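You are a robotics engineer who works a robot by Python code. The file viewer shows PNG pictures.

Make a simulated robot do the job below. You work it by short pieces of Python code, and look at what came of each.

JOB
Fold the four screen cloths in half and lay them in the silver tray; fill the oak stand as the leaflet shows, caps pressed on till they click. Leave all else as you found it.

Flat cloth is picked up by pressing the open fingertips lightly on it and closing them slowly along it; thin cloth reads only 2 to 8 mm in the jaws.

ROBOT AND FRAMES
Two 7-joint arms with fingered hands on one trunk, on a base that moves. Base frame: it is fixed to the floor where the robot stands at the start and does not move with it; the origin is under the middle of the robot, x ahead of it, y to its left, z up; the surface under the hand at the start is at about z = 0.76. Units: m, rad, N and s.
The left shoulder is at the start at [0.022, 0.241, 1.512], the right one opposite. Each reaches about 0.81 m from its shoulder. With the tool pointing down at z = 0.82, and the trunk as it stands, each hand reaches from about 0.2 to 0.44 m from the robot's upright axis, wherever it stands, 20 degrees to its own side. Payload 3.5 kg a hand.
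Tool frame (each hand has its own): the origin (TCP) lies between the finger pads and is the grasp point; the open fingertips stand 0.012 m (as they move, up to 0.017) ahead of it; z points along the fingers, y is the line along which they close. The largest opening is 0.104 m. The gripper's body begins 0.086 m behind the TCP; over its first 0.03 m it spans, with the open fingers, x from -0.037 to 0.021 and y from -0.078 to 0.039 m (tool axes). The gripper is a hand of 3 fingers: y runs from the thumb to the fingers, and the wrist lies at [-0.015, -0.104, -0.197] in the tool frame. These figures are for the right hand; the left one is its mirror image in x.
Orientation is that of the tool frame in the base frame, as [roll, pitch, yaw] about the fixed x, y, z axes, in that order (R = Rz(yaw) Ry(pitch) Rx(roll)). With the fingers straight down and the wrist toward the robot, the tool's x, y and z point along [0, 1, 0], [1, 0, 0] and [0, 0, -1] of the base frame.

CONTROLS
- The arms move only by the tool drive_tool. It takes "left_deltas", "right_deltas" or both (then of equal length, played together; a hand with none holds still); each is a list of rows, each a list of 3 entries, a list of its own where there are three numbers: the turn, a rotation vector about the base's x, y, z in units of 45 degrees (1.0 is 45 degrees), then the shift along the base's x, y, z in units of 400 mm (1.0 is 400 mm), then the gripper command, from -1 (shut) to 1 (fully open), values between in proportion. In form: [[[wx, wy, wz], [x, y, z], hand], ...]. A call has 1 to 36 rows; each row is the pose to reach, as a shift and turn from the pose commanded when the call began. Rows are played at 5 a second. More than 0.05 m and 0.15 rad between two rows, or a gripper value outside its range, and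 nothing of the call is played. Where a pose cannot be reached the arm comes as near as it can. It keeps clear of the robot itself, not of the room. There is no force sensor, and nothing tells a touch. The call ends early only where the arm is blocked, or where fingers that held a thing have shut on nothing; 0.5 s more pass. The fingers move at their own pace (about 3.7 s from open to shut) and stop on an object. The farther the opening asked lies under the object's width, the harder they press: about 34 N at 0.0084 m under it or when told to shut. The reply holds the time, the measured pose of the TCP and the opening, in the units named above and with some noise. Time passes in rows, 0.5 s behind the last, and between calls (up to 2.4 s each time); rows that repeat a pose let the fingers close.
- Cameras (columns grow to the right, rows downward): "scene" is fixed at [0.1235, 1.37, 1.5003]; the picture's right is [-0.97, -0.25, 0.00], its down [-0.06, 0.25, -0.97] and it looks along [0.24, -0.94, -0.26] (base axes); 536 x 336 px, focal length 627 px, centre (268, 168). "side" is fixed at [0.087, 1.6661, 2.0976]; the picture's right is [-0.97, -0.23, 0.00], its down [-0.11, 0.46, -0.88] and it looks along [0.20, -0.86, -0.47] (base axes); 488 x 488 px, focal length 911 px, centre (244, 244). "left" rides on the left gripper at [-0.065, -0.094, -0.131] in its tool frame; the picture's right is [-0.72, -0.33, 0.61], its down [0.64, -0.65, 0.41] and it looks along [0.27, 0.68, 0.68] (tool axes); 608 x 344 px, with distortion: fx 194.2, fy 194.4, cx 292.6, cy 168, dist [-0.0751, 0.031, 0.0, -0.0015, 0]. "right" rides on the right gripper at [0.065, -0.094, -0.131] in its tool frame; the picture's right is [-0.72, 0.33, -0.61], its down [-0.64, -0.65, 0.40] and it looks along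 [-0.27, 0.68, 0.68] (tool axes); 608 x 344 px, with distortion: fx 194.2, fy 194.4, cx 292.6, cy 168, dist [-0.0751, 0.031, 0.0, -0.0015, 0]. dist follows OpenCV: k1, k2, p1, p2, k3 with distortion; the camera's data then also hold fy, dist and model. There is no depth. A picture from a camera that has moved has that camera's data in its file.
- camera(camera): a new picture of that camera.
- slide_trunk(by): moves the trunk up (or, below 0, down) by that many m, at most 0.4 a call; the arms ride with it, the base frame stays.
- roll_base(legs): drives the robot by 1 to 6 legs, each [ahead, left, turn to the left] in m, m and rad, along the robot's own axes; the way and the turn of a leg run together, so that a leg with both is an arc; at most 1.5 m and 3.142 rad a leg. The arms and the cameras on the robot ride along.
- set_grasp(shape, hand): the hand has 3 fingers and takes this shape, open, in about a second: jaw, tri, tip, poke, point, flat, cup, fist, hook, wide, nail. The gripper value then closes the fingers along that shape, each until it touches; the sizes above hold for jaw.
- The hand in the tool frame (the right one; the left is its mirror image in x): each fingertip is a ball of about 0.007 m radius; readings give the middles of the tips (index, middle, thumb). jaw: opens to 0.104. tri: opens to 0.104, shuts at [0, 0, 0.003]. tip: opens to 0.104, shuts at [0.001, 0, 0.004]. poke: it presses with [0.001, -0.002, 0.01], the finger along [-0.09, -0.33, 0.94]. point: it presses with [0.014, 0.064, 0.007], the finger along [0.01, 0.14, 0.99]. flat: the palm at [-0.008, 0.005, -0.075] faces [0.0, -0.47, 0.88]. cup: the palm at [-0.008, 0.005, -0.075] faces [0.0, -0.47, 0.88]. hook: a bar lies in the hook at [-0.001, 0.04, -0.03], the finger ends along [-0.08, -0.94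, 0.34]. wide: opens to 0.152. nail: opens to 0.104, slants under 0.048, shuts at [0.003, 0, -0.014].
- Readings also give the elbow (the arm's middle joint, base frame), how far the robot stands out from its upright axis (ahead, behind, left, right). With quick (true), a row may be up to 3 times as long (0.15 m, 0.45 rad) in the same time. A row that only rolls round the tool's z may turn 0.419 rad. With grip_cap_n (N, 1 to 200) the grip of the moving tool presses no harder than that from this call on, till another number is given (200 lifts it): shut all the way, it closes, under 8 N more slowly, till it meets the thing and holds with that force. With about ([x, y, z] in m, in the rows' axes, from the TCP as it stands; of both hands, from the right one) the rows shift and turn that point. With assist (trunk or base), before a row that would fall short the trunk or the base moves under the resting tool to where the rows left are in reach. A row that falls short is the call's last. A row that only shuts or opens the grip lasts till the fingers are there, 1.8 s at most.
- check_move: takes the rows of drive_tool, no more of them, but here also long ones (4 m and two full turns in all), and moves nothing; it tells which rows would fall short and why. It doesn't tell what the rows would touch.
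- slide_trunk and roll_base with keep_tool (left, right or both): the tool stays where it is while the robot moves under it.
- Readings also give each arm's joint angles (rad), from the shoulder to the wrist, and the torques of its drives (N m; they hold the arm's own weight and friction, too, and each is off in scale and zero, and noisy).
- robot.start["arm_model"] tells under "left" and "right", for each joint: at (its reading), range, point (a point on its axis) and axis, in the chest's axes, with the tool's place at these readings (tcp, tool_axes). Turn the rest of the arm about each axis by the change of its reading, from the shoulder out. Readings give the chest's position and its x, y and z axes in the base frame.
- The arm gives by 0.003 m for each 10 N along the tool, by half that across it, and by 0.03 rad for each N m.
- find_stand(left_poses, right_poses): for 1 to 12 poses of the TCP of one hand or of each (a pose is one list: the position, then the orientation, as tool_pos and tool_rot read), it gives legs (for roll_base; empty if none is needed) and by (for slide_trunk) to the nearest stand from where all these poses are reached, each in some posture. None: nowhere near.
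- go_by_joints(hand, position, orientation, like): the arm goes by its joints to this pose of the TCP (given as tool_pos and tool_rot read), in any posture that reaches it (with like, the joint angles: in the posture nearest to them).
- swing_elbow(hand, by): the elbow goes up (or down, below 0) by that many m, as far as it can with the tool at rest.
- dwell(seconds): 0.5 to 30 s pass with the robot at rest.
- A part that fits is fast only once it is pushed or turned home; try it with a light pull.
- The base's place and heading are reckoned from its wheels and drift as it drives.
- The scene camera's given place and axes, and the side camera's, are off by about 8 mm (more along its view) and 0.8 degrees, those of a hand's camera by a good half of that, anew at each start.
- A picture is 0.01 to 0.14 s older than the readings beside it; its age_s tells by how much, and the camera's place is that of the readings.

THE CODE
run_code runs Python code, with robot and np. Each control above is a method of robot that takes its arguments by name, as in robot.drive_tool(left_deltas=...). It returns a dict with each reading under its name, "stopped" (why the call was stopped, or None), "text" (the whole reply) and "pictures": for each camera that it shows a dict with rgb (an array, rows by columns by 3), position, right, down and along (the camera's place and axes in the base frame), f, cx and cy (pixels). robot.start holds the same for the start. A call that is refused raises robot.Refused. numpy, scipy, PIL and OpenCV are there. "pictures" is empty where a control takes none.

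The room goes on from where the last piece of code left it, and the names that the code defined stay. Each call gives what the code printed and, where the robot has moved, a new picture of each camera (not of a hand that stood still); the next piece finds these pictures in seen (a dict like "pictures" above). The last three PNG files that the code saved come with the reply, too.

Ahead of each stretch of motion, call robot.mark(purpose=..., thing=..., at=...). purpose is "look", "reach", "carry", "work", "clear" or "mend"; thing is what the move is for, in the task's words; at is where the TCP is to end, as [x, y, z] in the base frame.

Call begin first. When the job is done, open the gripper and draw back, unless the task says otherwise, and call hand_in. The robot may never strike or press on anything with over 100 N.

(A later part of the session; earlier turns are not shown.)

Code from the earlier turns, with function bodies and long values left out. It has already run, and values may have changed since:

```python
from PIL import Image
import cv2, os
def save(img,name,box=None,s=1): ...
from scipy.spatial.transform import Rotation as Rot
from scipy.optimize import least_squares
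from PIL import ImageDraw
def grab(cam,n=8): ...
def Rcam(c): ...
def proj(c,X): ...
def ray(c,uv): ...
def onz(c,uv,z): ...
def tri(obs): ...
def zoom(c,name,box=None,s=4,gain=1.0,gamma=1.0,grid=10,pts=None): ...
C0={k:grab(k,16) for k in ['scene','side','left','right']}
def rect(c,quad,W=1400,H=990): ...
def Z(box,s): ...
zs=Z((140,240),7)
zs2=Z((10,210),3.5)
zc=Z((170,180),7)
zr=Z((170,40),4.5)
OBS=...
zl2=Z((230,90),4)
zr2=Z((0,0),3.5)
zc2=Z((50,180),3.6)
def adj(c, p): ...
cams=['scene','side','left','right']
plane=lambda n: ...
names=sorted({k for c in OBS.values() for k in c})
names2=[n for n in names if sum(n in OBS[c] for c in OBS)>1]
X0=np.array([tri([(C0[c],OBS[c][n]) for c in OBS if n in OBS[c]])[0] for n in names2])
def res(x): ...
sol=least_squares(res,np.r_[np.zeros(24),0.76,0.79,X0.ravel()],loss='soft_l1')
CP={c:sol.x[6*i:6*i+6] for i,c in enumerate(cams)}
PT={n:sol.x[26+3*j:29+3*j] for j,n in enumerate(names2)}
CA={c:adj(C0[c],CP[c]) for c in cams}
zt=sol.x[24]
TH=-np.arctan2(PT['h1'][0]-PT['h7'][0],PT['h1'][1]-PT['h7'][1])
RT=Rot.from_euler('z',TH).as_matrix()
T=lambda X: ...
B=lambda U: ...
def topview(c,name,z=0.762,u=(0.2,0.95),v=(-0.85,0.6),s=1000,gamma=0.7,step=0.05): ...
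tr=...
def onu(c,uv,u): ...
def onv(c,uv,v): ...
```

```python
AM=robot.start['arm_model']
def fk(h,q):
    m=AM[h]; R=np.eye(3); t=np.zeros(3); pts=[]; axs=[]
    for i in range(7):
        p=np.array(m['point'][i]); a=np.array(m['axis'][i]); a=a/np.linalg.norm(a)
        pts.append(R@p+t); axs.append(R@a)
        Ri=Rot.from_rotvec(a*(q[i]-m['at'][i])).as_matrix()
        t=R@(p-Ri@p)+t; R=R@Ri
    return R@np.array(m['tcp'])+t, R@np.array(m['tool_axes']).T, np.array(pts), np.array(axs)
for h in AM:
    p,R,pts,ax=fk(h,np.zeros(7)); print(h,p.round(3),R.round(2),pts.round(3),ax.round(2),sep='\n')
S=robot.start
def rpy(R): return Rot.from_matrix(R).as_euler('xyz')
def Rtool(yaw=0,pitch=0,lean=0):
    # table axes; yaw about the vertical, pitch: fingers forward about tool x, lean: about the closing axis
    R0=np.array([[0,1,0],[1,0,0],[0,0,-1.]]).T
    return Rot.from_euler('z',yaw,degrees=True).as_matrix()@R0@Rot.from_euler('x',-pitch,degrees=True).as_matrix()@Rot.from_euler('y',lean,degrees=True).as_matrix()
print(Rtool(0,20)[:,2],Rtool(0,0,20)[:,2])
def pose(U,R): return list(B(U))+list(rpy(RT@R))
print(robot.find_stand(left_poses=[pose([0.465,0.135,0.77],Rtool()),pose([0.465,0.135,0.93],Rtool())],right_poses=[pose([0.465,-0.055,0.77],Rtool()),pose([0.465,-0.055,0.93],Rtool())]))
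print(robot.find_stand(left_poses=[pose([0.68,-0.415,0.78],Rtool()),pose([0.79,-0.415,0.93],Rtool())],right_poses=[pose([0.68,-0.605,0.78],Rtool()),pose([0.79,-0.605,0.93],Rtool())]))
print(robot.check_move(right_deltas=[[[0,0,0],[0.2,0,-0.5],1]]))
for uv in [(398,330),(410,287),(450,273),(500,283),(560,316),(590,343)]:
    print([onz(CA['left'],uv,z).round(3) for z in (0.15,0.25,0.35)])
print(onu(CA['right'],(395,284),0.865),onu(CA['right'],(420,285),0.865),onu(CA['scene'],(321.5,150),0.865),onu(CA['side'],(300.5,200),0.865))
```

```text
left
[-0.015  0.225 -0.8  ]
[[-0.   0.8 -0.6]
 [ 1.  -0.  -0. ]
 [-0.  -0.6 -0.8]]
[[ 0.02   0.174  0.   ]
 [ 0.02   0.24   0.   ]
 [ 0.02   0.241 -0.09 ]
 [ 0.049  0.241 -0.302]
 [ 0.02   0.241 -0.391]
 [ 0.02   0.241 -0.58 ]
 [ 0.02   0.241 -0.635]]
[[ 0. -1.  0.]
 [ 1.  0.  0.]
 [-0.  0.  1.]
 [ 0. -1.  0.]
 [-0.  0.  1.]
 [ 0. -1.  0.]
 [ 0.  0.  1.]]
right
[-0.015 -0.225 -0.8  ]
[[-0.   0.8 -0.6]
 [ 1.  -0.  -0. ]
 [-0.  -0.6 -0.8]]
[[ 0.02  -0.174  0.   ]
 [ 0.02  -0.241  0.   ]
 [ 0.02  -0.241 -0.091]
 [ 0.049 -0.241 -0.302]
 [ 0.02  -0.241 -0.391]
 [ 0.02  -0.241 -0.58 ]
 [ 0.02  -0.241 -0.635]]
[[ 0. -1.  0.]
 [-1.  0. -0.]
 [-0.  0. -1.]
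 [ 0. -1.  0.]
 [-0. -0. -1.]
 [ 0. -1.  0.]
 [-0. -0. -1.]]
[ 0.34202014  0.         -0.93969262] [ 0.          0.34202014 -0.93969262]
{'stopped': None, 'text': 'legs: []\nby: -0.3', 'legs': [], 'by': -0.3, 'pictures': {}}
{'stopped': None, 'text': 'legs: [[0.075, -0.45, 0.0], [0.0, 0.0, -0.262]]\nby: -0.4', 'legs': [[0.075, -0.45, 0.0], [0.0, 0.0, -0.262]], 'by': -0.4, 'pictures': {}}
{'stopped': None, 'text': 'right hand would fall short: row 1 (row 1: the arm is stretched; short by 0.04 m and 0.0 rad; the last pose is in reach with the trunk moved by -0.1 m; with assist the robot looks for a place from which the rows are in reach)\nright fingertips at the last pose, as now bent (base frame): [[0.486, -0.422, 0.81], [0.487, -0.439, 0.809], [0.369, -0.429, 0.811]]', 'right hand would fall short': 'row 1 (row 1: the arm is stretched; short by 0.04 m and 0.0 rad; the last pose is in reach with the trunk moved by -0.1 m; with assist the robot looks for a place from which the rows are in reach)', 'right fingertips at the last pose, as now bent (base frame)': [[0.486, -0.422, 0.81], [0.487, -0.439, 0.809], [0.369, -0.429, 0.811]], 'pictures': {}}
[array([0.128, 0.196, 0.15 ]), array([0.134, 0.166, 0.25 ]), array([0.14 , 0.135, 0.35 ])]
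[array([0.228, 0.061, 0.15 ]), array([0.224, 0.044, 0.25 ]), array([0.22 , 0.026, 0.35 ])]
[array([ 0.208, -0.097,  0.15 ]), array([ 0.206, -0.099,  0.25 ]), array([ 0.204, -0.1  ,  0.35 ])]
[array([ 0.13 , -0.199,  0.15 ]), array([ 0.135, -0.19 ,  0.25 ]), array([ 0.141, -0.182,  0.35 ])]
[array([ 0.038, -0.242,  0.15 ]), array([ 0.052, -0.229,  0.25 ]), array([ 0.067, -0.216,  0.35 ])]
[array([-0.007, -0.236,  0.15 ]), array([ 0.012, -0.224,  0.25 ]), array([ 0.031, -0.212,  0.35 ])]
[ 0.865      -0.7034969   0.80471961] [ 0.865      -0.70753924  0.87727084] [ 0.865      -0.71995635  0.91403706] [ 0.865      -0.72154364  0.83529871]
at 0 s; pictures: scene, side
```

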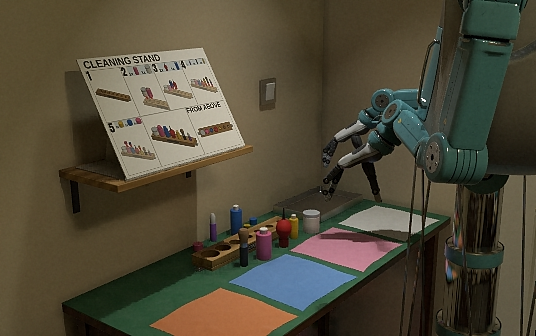

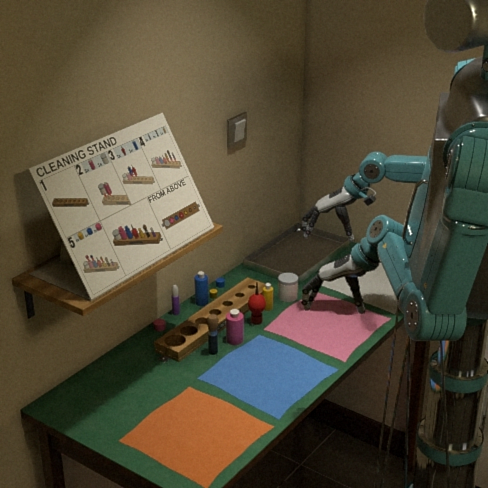

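```python
from scipy.spatial.transform import Slerp
from scipy.interpolate import PchipInterpolator, CubicSpline
LAST=dict(robot.start)
# odom->table:  U = (X - off) @ RT   (updated as the base drifts)
FR=dict(th=TH,off=np.zeros(3))
def RTm(): return Rot.from_euler('z',FR['th']).as_matrix()
def T(X): return (np.array(X,float)-FR['off'])@RTm()
def B(U): return np.array(U,float)@RTm().T+FR['off']
def cur(h,r=None):
    r=r or LAST
    return T(r[h+'_tool_pos']), RTm().T@Rot.from_euler('xyz',r[h+'_tool_rot']).as_matrix()
def basepose(r=None):
    r=r or LAST; x,y,t=r['robot x, y, heading']; U=T([x,y,0]); return np.array([U[0],U[1],np.degrees(t-FR['th'])])
def ik(h,p,R,q0,w=0.02,qref=None):
    lo,hi=np.array(AM[h]['range']).T; qref=q0 if qref is None else qref
    def f(q):
        pp,RR,_,_=fk(h,q); return np.r_[(pp-p)*10,Rot.from_matrix(RR@R.T).as_rotvec()*3,w*(q-qref)]
    s=least_squares(f,np.clip(q0,lo+0.03,hi-0.03),bounds=(lo+0.02,hi-0.02)); return s.x,np.linalg.norm(s.fun[:3])/10
QN={'left':np.array([0.3,0.3,-0.3,1.4,0,-0.8,0.]),'right':np.array([0.3,0.3,-0.3,1.4,0,-0.8,0.])}
def test(h,stand,cz,U,R,q0=None,show=True):
    Rb=Rot.from_euler('z',stand[2],degrees=True).as_matrix(); o=np.array([stand[0],stand[1],cz])
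    q,e=ik(h,Rb.T@(np.array(U)-o),Rb.T@R,QN[h] if q0 is None else q0,qref=QN[h])
    pts=fk(h,q)[2]@Rb.T+o
    if show: print(h,np.round(U,3),'err %.4f'%e,'q',q.round(2),'elbow',pts[3].round(2),'wrist',pts[5].round(2))
    return q,e,pts
for st,vs in [((0.04,0.22,0),0.32),((0.04,-0.02,0),0.04),((0.04,-0.24,-5),-0.24),((0.06,-0.28,-15),-0.522)]:
    print(st)
    for z in (0.77,0.92):
        test('left',st,1.23,[0.465,vs+0.095,z],Rtool()); test('right',st,1.23,[0.465,vs-0.095,z],Rtool())
st=(0.17,-0.28,-15); print(st)
for u,z,p in ((0.8,0.92,15),(0.8,0.87,15),(0.70,0.785,30)):
    test('left',st,1.23,[u,-0.415,z],Rtool(0,p)); test('right',st,1.23,[u,-0.605,z],Rtool(0,p))
```

```text
(0.04, 0.22, 0)
left [0.465 0.415 0.77 ] err 0.0000 q [ 0.01  0.13 -0.21  1.83 -0.03 -1.18  0.26] elbow [0.09 0.49 0.93] wrist [0.36 0.43 0.97]
right [0.465 0.225 0.77 ] err 0.0000 q [ 0.11 -0.27 -0.49  1.52 -0.5  -1.18  0.53] elbow [0.12 0.07 0.95] wrist [0.36 0.21 0.97]
left [0.465 0.415 0.92 ] err 0.0000 q [ 0.21  0.13 -0.2   2.17  0.04 -1.72  0.24] elbow [0.15 0.5  0.94] wrist [0.36 0.43 1.12]
right [0.465 0.225 0.92 ] err 0.0000 q [ 0.26 -0.33 -0.54  1.85 -0.47 -1.66  0.39] elbow [0.16 0.09 0.97] wrist [0.36 0.21 1.12]
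(0.04, -0.02, 0)
left [0.465 0.135 0.77 ] err 0.0000 q [ 0.02  0.04 -0.27  1.8  -0.13 -1.19  0.3 ] elbow [0.09 0.23 0.93] wrist [0.36 0.15 0.97]
right [ 0.465 -0.055  0.77 ] err 0.0000 q [ 0.08 -0.2  -0.44  1.62 -0.42 -1.18  0.45] elbow [ 0.11 -0.19  0.94] wrist [ 0.36 -0.07  0.97]
left [0.465 0.135 0.92 ] err 0.0000 q [ 0.22  0.03 -0.28  2.14 -0.09 -1.73  0.25] elbow [0.15 0.22 0.94] wrist [0.36 0.15 1.12]
right [ 0.465 -0.055  0.92 ] err 0.0000 q [ 0.25 -0.25 -0.48  1.95 -0.4  -1.68  0.33] elbow [ 0.16 -0.17  0.96] wrist [ 0.36 -0.07  1.12]
(0.04, -0.24, -5)
left [ 0.465 -0.145  0.77 ] err 0.0000 q [-0.01 -0.05 -0.29  1.81 -0.29 -1.21  0.38] elbow [ 0.1  -0.03  0.93] wrist [ 0.36 -0.13  0.97]
right [ 0.465 -0.335  0.77 ] err 0.0000 q [ 0.09 -0.12 -0.41  1.65 -0.28 -1.17  0.34] elbow [ 0.1  -0.44  0.94] wrist [ 0.36 -0.35  0.97]
left [ 0.465 -0.145  0.92 ] err 0.0000 q [ 0.19 -0.08 -0.32  2.15 -0.27 -1.74  0.29] elbow [ 0.16 -0.04  0.94] wrist [ 0.36 -0.13  1.12]
right [ 0.465 -0.335  0.92 ] err 0.0000 q [ 0.28 -0.16 -0.44  1.99 -0.24 -1.69  0.27] elbow [ 0.15 -0.43  0.95] wrist [ 0.36 -0.35  1.12]
(0.06, -0.28, -15)
left [ 0.465 -0.427  0.77 ] err 0.0000 q [ 0.2  -0.38 -0.55  1.31 -0.71 -1.26  0.92] elbow [ 0.18 -0.19  0.97] wrist [ 0.36 -0.41  0.97]
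right [ 0.465 -0.617  0.77 ] err 0.0000 q [ 0.22  0.31 -0.27  1.59  0.35 -1.07  0.  ] elbow [ 0.08 -0.62  0.95] wrist [ 0.36 -0.63  0.97]
left [ 0.465 -0.427  0.92 ] err 0.0000 q [ 0.37 -0.38 -0.66  1.65 -0.59 -1.74  0.76] elbow [ 0.22 -0.21  0.98] wrist [ 0.36 -0.41  1.12]
right [ 0.465 -0.617  0.92 ] err 0.0000 q [ 0.38  0.34 -0.2   1.92  0.42 -1.55  0.09] elbow [ 0.12 -0.64  0.97] wrist [ 0.36 -0.63  1.12]
(0.17, -0.28, -15)
left [ 0.8   -0.415  0.92 ] err 0.0000 q [ 0.83 -0.3  -0.4   0.9  -0.55 -1.12  0.86] elbow [ 0.45 -0.21  1.06] wrist [ 0.65 -0.4   1.08]
right [ 0.8   -0.605  0.92 ] err 0.0000 q [ 0.9   0.04 -0.25  0.86  0.32 -0.84 -0.13] elbow [ 0.37 -0.59  1.06] wrist [ 0.65 -0.62  1.08]
left [ 0.8   -0.415  0.87 ] err 0.0001 q [ 0.83 -0.3  -0.44  0.73 -0.59 -0.99  0.99] elbow [ 0.45 -0.21  1.06] wrist [ 0.65 -0.4   1.03]
right [ 0.8   -0.605  0.87 ] err 0.0001 q [ 0.9   0.01 -0.24  0.68  0.35 -0.66 -0.2 ] elbow [ 0.37 -0.58  1.06] wrist [ 0.65 -0.62  1.03]
left [ 0.7   -0.415  0.785] err 0.0001 q [ 0.43 -0.22 -0.76  0.95 -1.05 -1.    1.5 ] elbow [ 0.36 -0.17  0.98] wrist [ 0.51 -0.4   0.9 ]
right [ 0.7   -0.605  0.785] err 0.0000 q [ 0.38  0.26 -0.43  1.18  0.31 -0.28  0.07] elbow [ 0.24 -0.61  0.97] wrist [ 0.51 -0.62  0.9 ]
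at 0 s; pictures: none, as the robot has not moved
```

```python
from scipy.interpolate import CubicHermiteSpline
GRIP={'left':1.0,'right':1.0}; CMD={}; LOG=[]
def gv(w): return float(np.clip(-1+2*w/0.104,-1,1))
def report(r,hs=('left','right')):
    print('t',r.get('time_s'),'stopped',r['stopped'],'base',basepose(r).round(3),'chest z',r['chest position'][2],'out',r['stands out'])
    for h in hs:
        p,R=cur(h,r); print(' ',h,p.round(4),'z-axis',R[:,2].round(3),'y-axis',R[:,1].round(3),'w',r[h+'_gripper_width'],'elbow',T(r[h+'_elbow']).round(3),'q',np.round(r[h+'_joint angles'],2),'\n     tips',r[h+'_fingertips'],'tau',r[h+'_joint torques'])
def upd(r,hs=('left','right'),quiet=False):
    LAST.update({k:v for k,v in r.items() if k not in('pictures',)}); LOG.append({k:v for k,v in r.items() if k!='pictures'})
    if not quiet: report(r,hs)
    return r
def herm(t,Y):
    Y=np.array(Y,float); d=PchipInterpolator(t,Y,axis=0).derivative()(t) if len(t)>2 else np.zeros_like(Y); d[0]=0; d[-1]=0
    return CubicHermiteSpline(t,Y,d,axis=0)
def path(h,wps,ns,start):
    p0,R0=start; t=np.r_[0,np.cumsum(ns)].astype(float)
    Ps=[p0];Ws=[np.zeros(3)];Gs=[GRIP[h]]
    for w in wps:
        U,R,g=w
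        Ps.append(Ps[-1] if U is None else np.array(U,float)); Ws.append(Ws[-1] if R is None else Rot.from_matrix(R@R0.T).as_rotvec()); Gs.append(Gs[-1] if g is None else gv(g))
    tt=np.arange(1,t[-1]+1); P=herm(t,Ps)(tt); W=herm(t,Ws)(tt); G=np.interp(tt,t,Gs)
    M=RTm()
    rows=[[list(M@W[i]/(np.pi/4)),list(M@(P[i]-p0)/0.4),float(G[i])] for i in range(len(tt))]
    dp=np.linalg.norm(np.diff(np.vstack([p0,P]),axis=0),axis=1).max(); dw=np.linalg.norm(np.diff(np.vstack([np.zeros(3),W]),axis=0),axis=1).max()
    return rows,(P[-1],Rot.from_rotvec(W[-1]).as_matrix()@R0),G[-1],dp,dw,(P,[Rot.from_rotvec(w).as_matrix()@R0 for w in W],G)
def go(ns,left=None,right=None,check=False,usecmd=False,quiet=False,**kw):
    a={}; ends={}
    for h,w in (('left',left),('right',right)):
        if w is None: continue
        rows,e,g,dp,dw,_=path(h,w,ns,CMD[h] if usecmd else cur(h))
        a[h+'_deltas']=rows; ends[h]=(e,g)
        assert dp<0.0495 and dw<0.149,(h,dp,dw)
    c=robot.check_move(**a)
    bad='fall short' in c['text'] and 'no row' not in c['text'].lower()
    if check: print(c['text']); return c
    if bad: print(c['text']); raise Exception('would fall short')
    r=robot.drive_tool(**a,**kw)
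    for h,(e,g) in ends.items(): CMD[h]=e; GRIP[h]=g
    return upd(r,tuple(ends),quiet)
def rollto(u,v,hd,via=(),**kw):
    b=basepose(); legs=[]
    for tgt in list(via)+[(u,v,hd)]:
        a=np.radians(b[2]); d=np.array(tgt[:2])-b[:2]; dth=np.radians(tgt[2])-a
        d=np.array([[np.cos(a),np.sin(a)],[-np.sin(a),np.cos(a)]])@d
        if abs(dth)>1e-4:   # the leg is an arc
            V=np.array([[np.sin(dth),-(1-np.cos(dth))],[1-np.cos(dth),np.sin(dth)]])/dth; d=np.linalg.solve(V,d)
        legs.append([float(d[0]),float(d[1]),float(dth)]); b=np.array(tgt,float)
    return upd(robot.roll_base(legs=legs,**kw))
def mark(p,thing,U): robot.mark(purpose=p,thing=thing,at=[float(x) for x in B(U)])
def rel(st,U,R):
    # the pose that a hand must have now, to be at U,R once the base is at st
    b=basepose(); Ra=Rot.from_euler('z',b[2]-st[2],degrees=True).as_matrix()
    return Ra@(np.array(U)-[st[0],st[1],0])+[b[0],b[1],0], Ra@R
st=(0.04,0.25,0)
L=rel(st,[0.465,0.415,1.125],Rtool()); Rr=rel(st,[0.465,0.225,1.125],Rtool())
print(L[0],Rr[0],cur('left')[0],cur('right')[0])
go([14],left=[(*L,0.06)],right=[(*Rr,0.06)],check=True)
```

```text
[0.32982079 0.32087721 1.125     ] [0.40397565 0.14594564 1.125     ] [0.27550536 0.0658265  1.0379    ] [ 0.48743803 -0.25840408  1.0128    ]
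every row is in reach
left fingertips at the last pose, as now bent (base frame): [[0.487, 0.16, 1.122], [0.488, 0.177, 1.121], [0.37, 0.166, 1.123]]
right fingertips at the last pose, as now bent (base frame): [[0.487, -0.018, 1.122], [0.488, -0.035, 1.121], [0.37, -0.024, 1.123]]
at 0 s; pictures: scene, side
```

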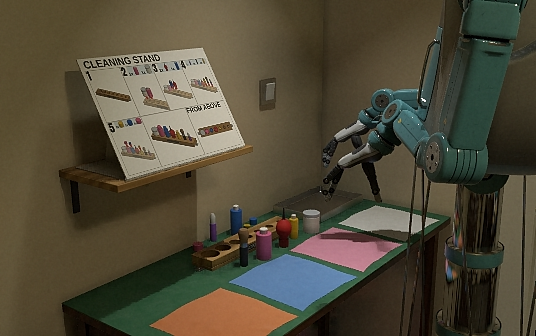

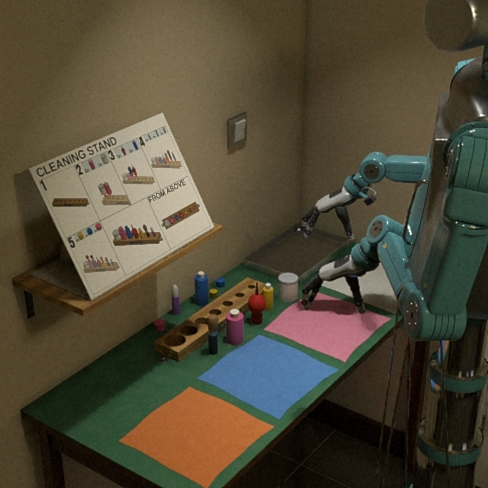

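```python
VIEWS={}
def snap(tag,cams=('left','right'),n=10):
    V={}
    for c in cams:
        V[c]=grab(c,n); V[c]['read']=dict(LAST)
    VIEWS[tag]=V; return V
for c in C0: C0[c]['read']=dict(robot.start)
VIEWS['0']=C0
mark('reach','orange screen cloth',[0.465,0.32,0.775])
go([14],left=[(*L,0.06)],right=[(*Rr,0.06)])
V=snap('1',('left','right','scene','side'))
```

```text
t 3.2 stopped None base [3.0000e-03 3.0000e-03 2.2972e+01] chest z 1.5124 out [0.5, 0.24, 0.45, 0.31]
  left [0.3302 0.3214 1.125 ] z-axis [-0.001 -0.001 -1.   ] y-axis [ 0.92   0.391 -0.002] w 0.062 elbow [-0.026  0.394  1.262] q [ 0.33  0.52 -0.69  2.    0.16 -1.42  0.8 ] 
     tips [[-0.0063, 0.0367, 0.0042], [0.0112, 0.0371, 0.0032], [-0.0003, -0.0389, 0.004]] tau [11.11, 1.13, 4.59, 4.91, -0.45, 0.32, -0.01]
  right [0.4043 0.1459 1.1249] z-axis [-0.001 -0.001 -1.   ] y-axis [ 0.92   0.391 -0.002] w 0.0614 elbow [ 0.242 -0.167  1.241] q [ 0.4   0.09 -0.84  1.78 -0.12 -1.54  0.84] 
     tips [[0.0063, 0.0367, 0.0038], [-0.011, 0.0365, 0.0041], [0.0004, -0.0368, 0.0029]] tau [9.31, -2.57, 2.73, 5.86, -0.33, 0.56, 0.02]
at 3 s; pictures: scene, right, left, side
```

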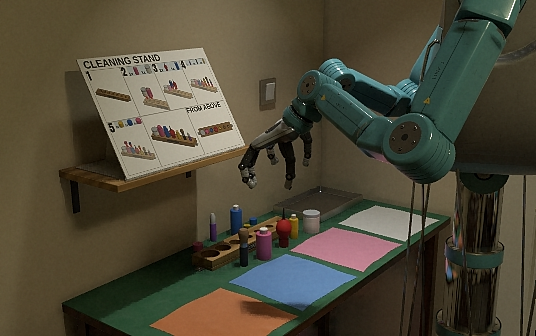

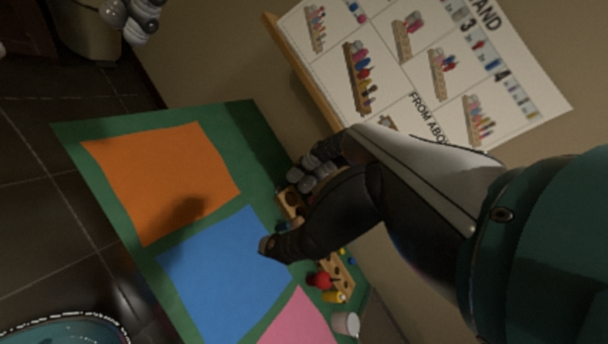

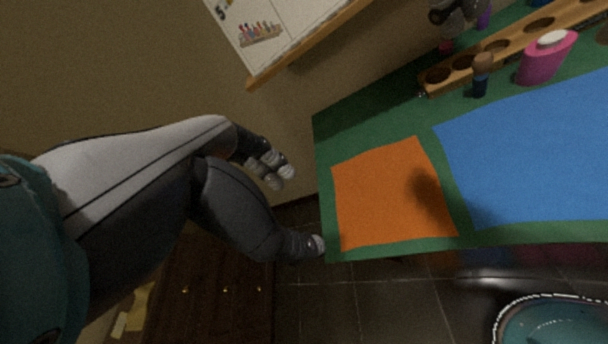

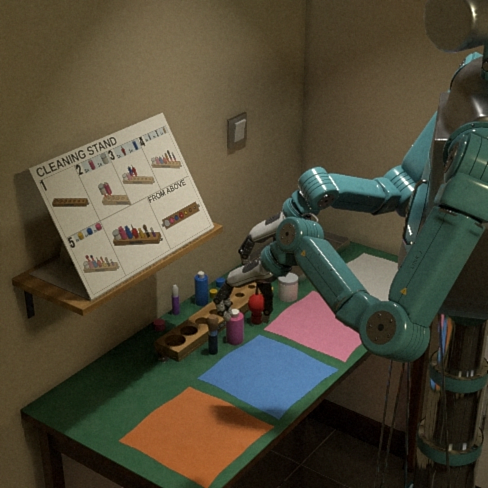

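```python
def cal(c,name): return adj(c,CP[name])
zoom(V['left'],'a.png',None,2.5,gamma=0.5,grid=20)
zoom(V['right'],'b.png',None,2.5,gamma=0.5,grid=20)
cl=cal(V['left'],'left')
for uv in [(274,262),(273,343),(275,300)]: print(T(onz(cl,uv,0)))
cr=cal(V['right'],'right')
for uv in [(58,55),(0,55),(100,60)]: print(T(onz(cr,uv,0)))
```

```text
[0.42433396 1.38098734 0.        ]
[-0.08499643  1.37118923  0.        ]
[0.1636978 1.3616734 0.       ]
[0.52904667 1.41473856 0.        ]
[0.36165137 1.37038424 0.        ]
[0.68829102 1.40631052 0.        ]
at 3 s; pictures: a.png, b.png
```

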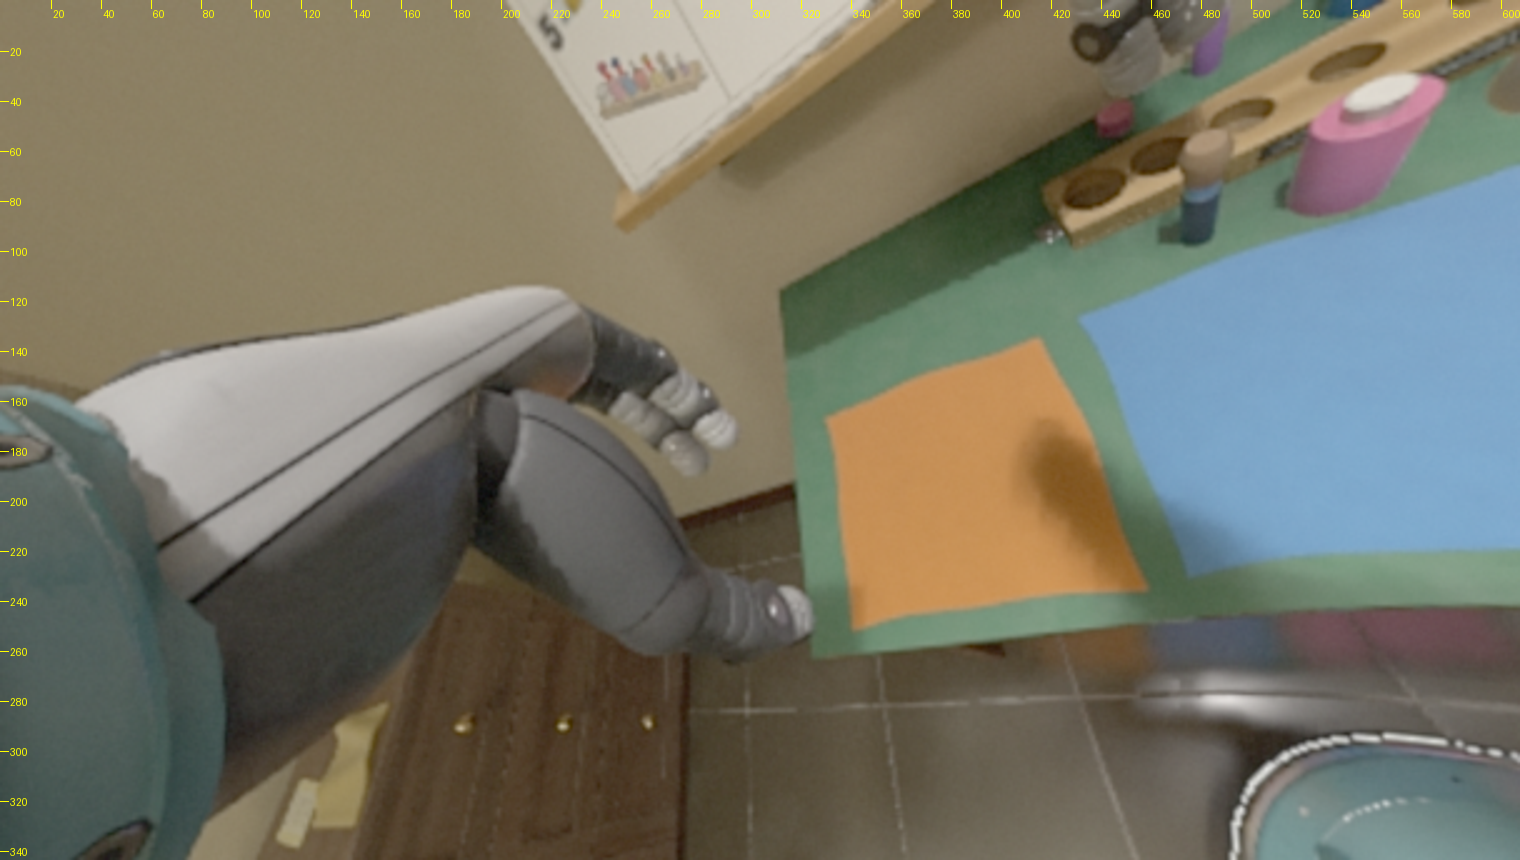

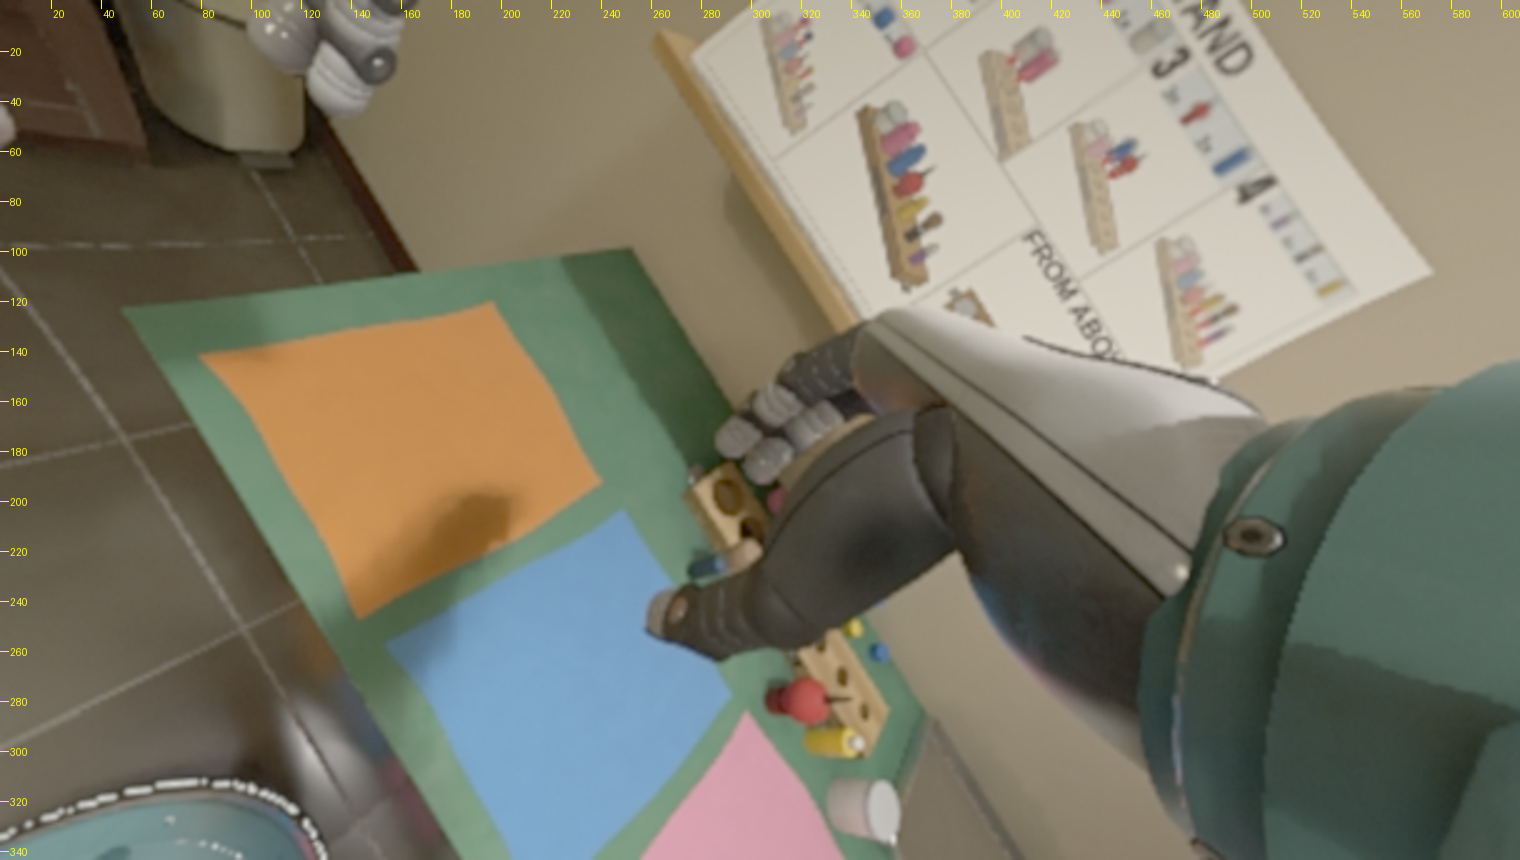

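```python
z25=Z((0,0),2.5)
OB={('0',c):OBS[c] for c in OBS}
OB[('1','left')]={k:z25(*v) for k,v in dict(oFL=(825,418),oFR=(1041,338),oNL=(853,630),oNR=(1148,591),bFL=(1079,318),bNL=(1188,578),tBL=(779,290),tNL=(812,658),h1=(1094,189),h3=(1243,114),h4=(1346,63),pinkT=(1381,93)).items()}
OB[('1','right')]={k:z25(*v) for k,v in dict(oFL=(494,301),oFR=(603,482),oNL=(199,356),oNR=(359,620),bFL=(624,509),bNL=(386,645),bFR=(732,694),pFL=(747,711),tBL=(632,248),tNL=(122,309),h1=(729,497),h6=(843,677),h7=(864,711),jarT=(882,809)).items()}
rollto(0.04,0.25,0)
V=snap('2')
upd(robot.slide_trunk(by=-0.28))
V=snap('3',('left','right','scene','side'))
```

```text
t 5.7 stopped None base [ 0.042  0.246 -0.118] chest z 1.5125 out [0.5, 0.24, 0.44, 0.32]
  left [0.469  0.4081 1.1254] z-axis [-0.002  0.002 -1.   ] y-axis [ 1.    -0.003 -0.002] w 0.0623 elbow [0.171 0.616 1.262] q [ 0.33  0.52 -0.7   2.    0.16 -1.42  0.8 ] 
     tips [[-0.0063, 0.0367, 0.0042], [0.0112, 0.0371, 0.0032], [-0.0003, -0.0389, 0.004]] tau [10.34, 1.47, 4.58, 4.73, -0.5, 0.35, -0.01]
  right [0.4683 0.2179 1.125 ] z-axis [-0.002  0.002 -1.   ] y-axis [ 1.    -0.003 -0.002] w 0.0611 elbow [ 0.196 -0.005  1.241] q [ 0.4   0.1  -0.84  1.78 -0.12 -1.54  0.84] 
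     tips [[0.0063, 0.0367, 0.0038], [-0.011, 0.0365, 0.0041], [0.0001, -0.0383, 0.0031]] tau [9.7, -2.97, 2.52, 5.54, -0.37, 0.5, 0.07]
t 9.6 stopped None base [ 0.042  0.247 -0.118] chest z 1.2327 out [0.5, 0.24, 0.4, 0.3]
  left [0.4692 0.4089 0.8461] z-axis [ 0. -0. -1.] y-axis [ 1.    -0.003  0.   ] w 0.0623 elbow [0.15  0.575 0.946] q [ 0.2   0.35 -0.48  2.13  0.02 -1.49  0.58] 
     tips [[-0.0063, 0.0367, 0.0042], [0.0112, 0.0371, 0.0032], [-0.0003, -0.0389, 0.004]] tau [7.29, 0.66, 2.73, 5.07, -0.38, 0.53, 0.02]
  right [0.4686 0.219  0.8454] z-axis [-0.     0.002 -1.   ] y-axis [ 1.    -0.003 -0.   ] w 0.0611 elbow [0.154 0.051 0.937] q [ 0.22 -0.11 -0.63  1.91 -0.38 -1.52  0.55] 
     tips [[0.0063, 0.0367, 0.0038], [-0.011, 0.0365, 0.0041], [0.0001, -0.0383, 0.0031]] tau [6.62, -3.8, -0.43, 5.51, -0.25, 0.6, 0.13]
at 10 s; pictures: scene, right, left, side
```

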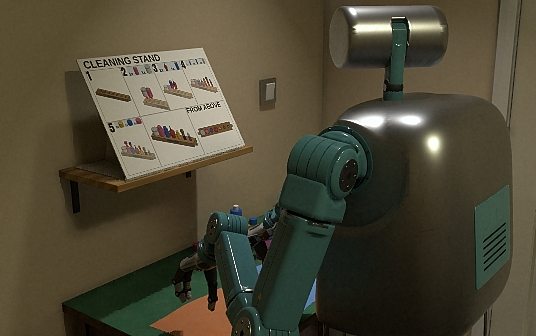

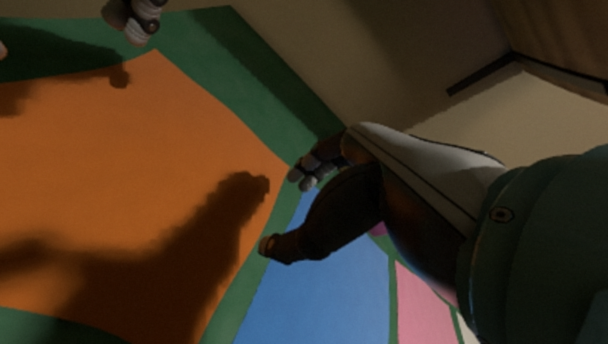

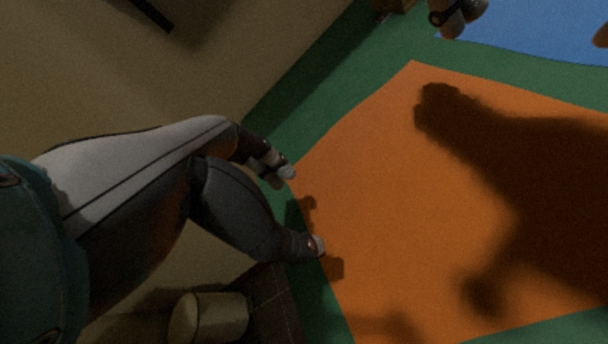

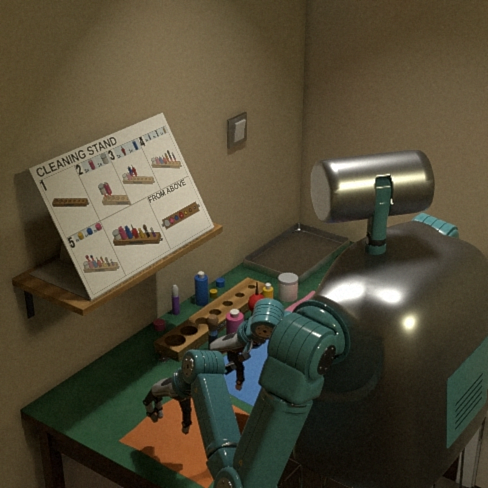

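```python
def side_by_side(ims,name,vert=False):
    if vert:
        W=max(i.width for i in ims); H=sum(i.height for i in ims); o=Image.new('RGB',(W,H)); y=0
        for i in ims: o.paste(i,(0,y)); y+=i.height
    else:
        W=sum(i.width for i in ims); H=max(i.height for i in ims); o=Image.new('RGB',(W,H)); x=0
        for i in ims: o.paste(i,(x,0)); x+=i.width
    o.save(name)
side_by_side([topview(cal(V[h],h),None,u=(0.28,0.68),v=(0.12,0.52),s=1800,gamma=0.5) for h in ('left','right')],'a.png')
zoom(VIEWS['2']['left'],'b.png',None,2.5,gamma=0.5,grid=20)
zoom(VIEWS['2']['right'],'c.png',None,2.5,gamma=0.5,grid=20)
```

```text
at 10 s; pictures: a.png, b.png, c.png
```

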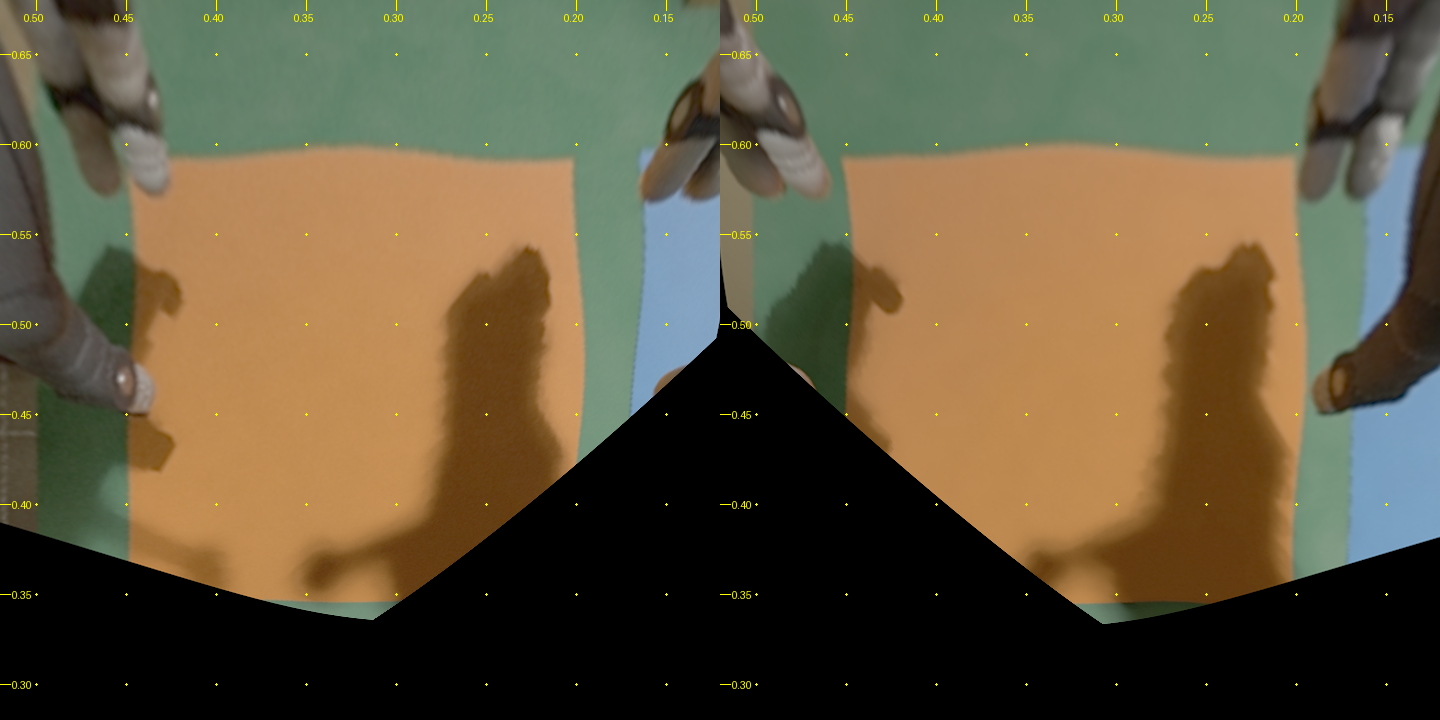

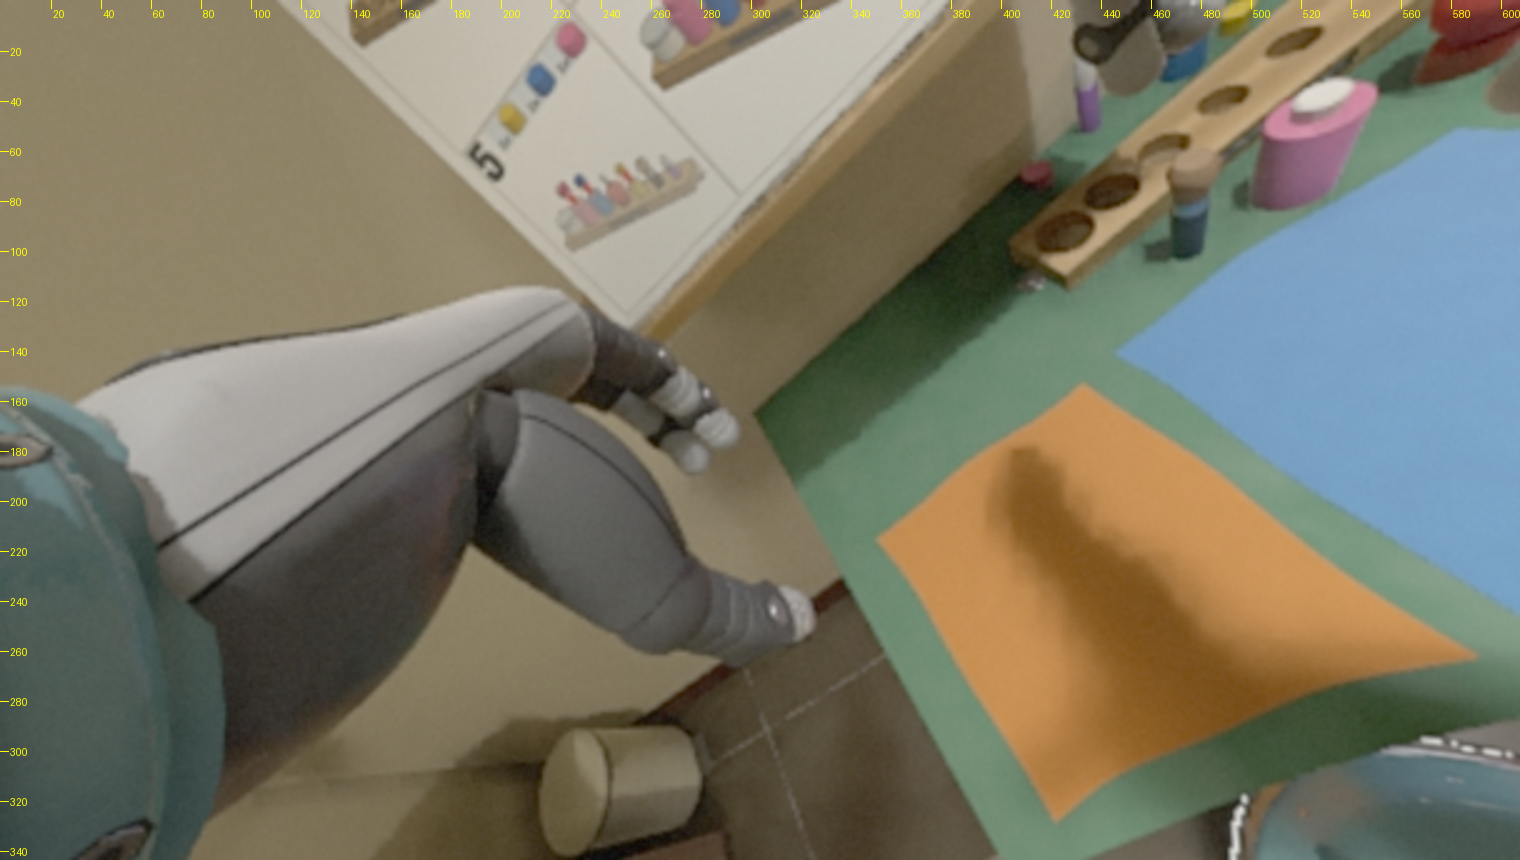

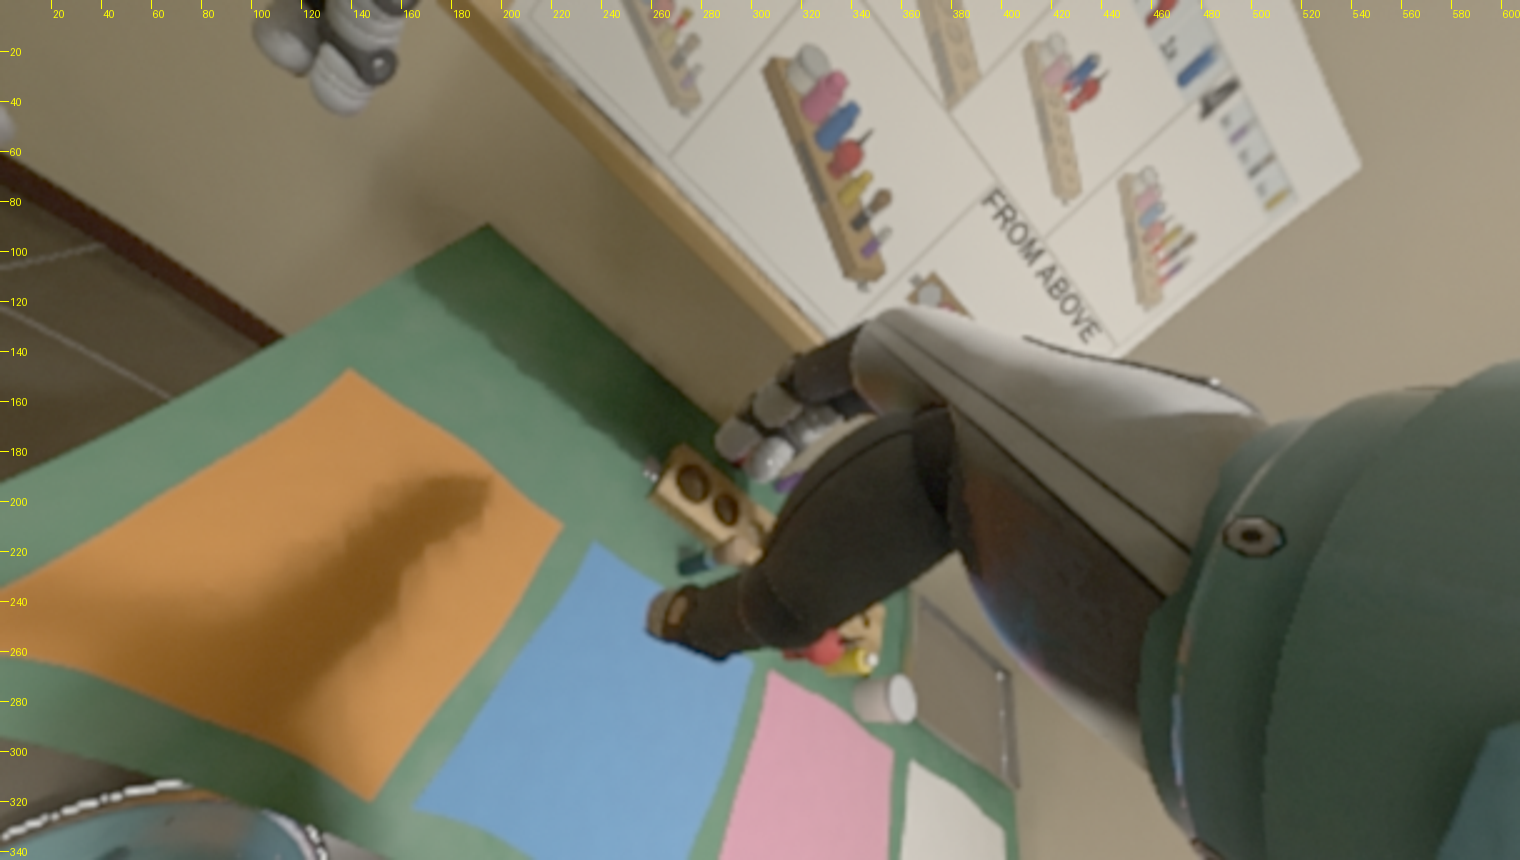

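```python
OB[('2','left')]={k:z25(*v) for k,v in dict(oFL=(875,540),oFR=(1084,382),oNL=(1057,824),oNR=(1481,657),bFL=(1114,353),bFR=(1457,127),tBL=(754,412),h1=(1066,233),h2=(1112,191),h4=(1224,100),h5=(1295,41),pinkT=(1323,96)).items()}
OB[('2','right')]={k:z25(*v) for k,v in dict(oFL=(350,367),oFR=(565,525),oNR=(372,803),bFL=(595,540),bNL=(412,808),pFL=(769,669),pFR=(894,750),wFL=(910,759),tBL=(488,223),h1=(693,483),h2=(726,509),jarT=(902,699)).items()}
mark('reach','orange screen cloth',[0.468,0.322,0.772])
R0=Rtool()
go([4,3],left=[([0.468,0.415,0.784],R0,None),([0.468,0.415,0.772],R0,None)],right=[([0.468,0.229,0.784],R0,None),([0.468,0.229,0.772],R0,None)])
```

```text
t 11.5 stopped None base [ 0.042  0.247 -0.118] chest z 1.2321 out [0.5, 0.24, 0.4, 0.31]
  left [0.4683 0.4153 0.7721] z-axis [ 0.002  0.002 -1.   ] y-axis [ 1.    -0.003  0.002] w 0.0623 elbow [0.127 0.576 0.943] q [ 0.12  0.36 -0.5   1.94 -0.04 -1.22  0.61] 
     tips [[-0.0063, 0.0367, 0.0042], [0.0112, 0.0371, 0.0032], [-0.0003, -0.0389, 0.004]] tau [5.41, 0.9, 2.46, 5.06, -0.15, 0.26, 0.0]
  right [0.4684 0.2284 0.7726] z-axis [-0.     0.002 -1.   ] y-axis [ 1.    -0.003 -0.   ] w 0.0611 elbow [0.18  0.005 0.938] q [ 0.32  0.06 -0.84  1.69 -0.28 -1.36  0.87] 
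     tips [[0.0063, 0.0367, 0.0038], [-0.011, 0.0365, 0.0041], [0.0001, -0.0383, 0.0031]] tau [6.52, -3.25, 1.24, 5.43, -0.28, 0.25, 0.07]
at 12 s; pictures: scene, right, left, side
```

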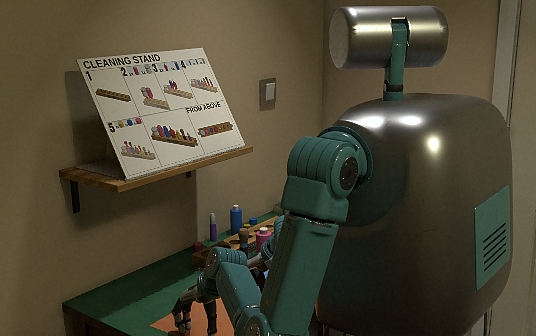

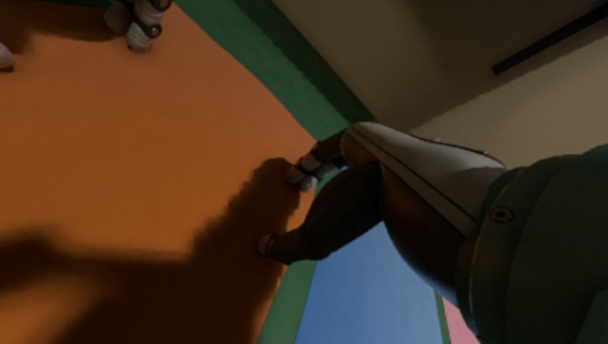

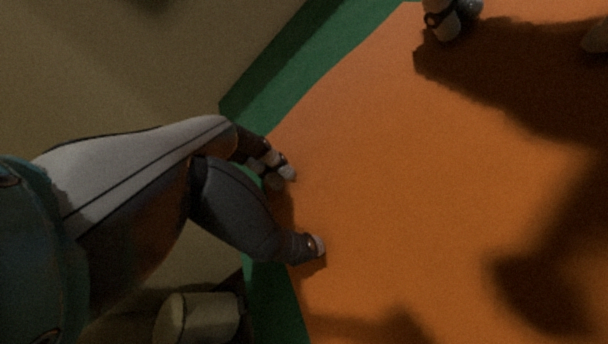

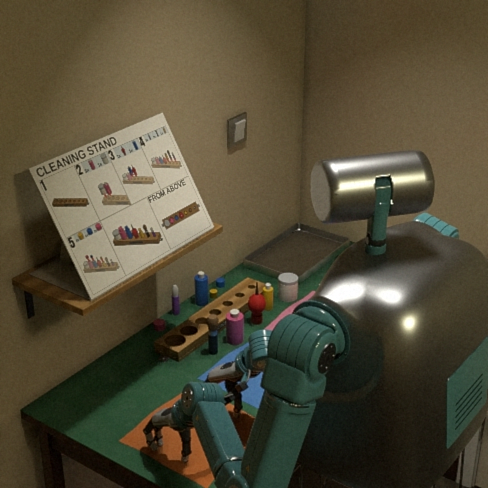

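```python
V=snap('4',n=16)
zoom(V['left'],'a.png',(230,130,370,290),6,gamma=0.45)
zoom(V['right'],'b.png',(0,0,200,100),7,gamma=0.45)
zoom(V['left'],'c.png',(400,0,608,100),7,gamma=0.45)
```

```text
at 12 s; pictures: a.png, b.png, c.png
```

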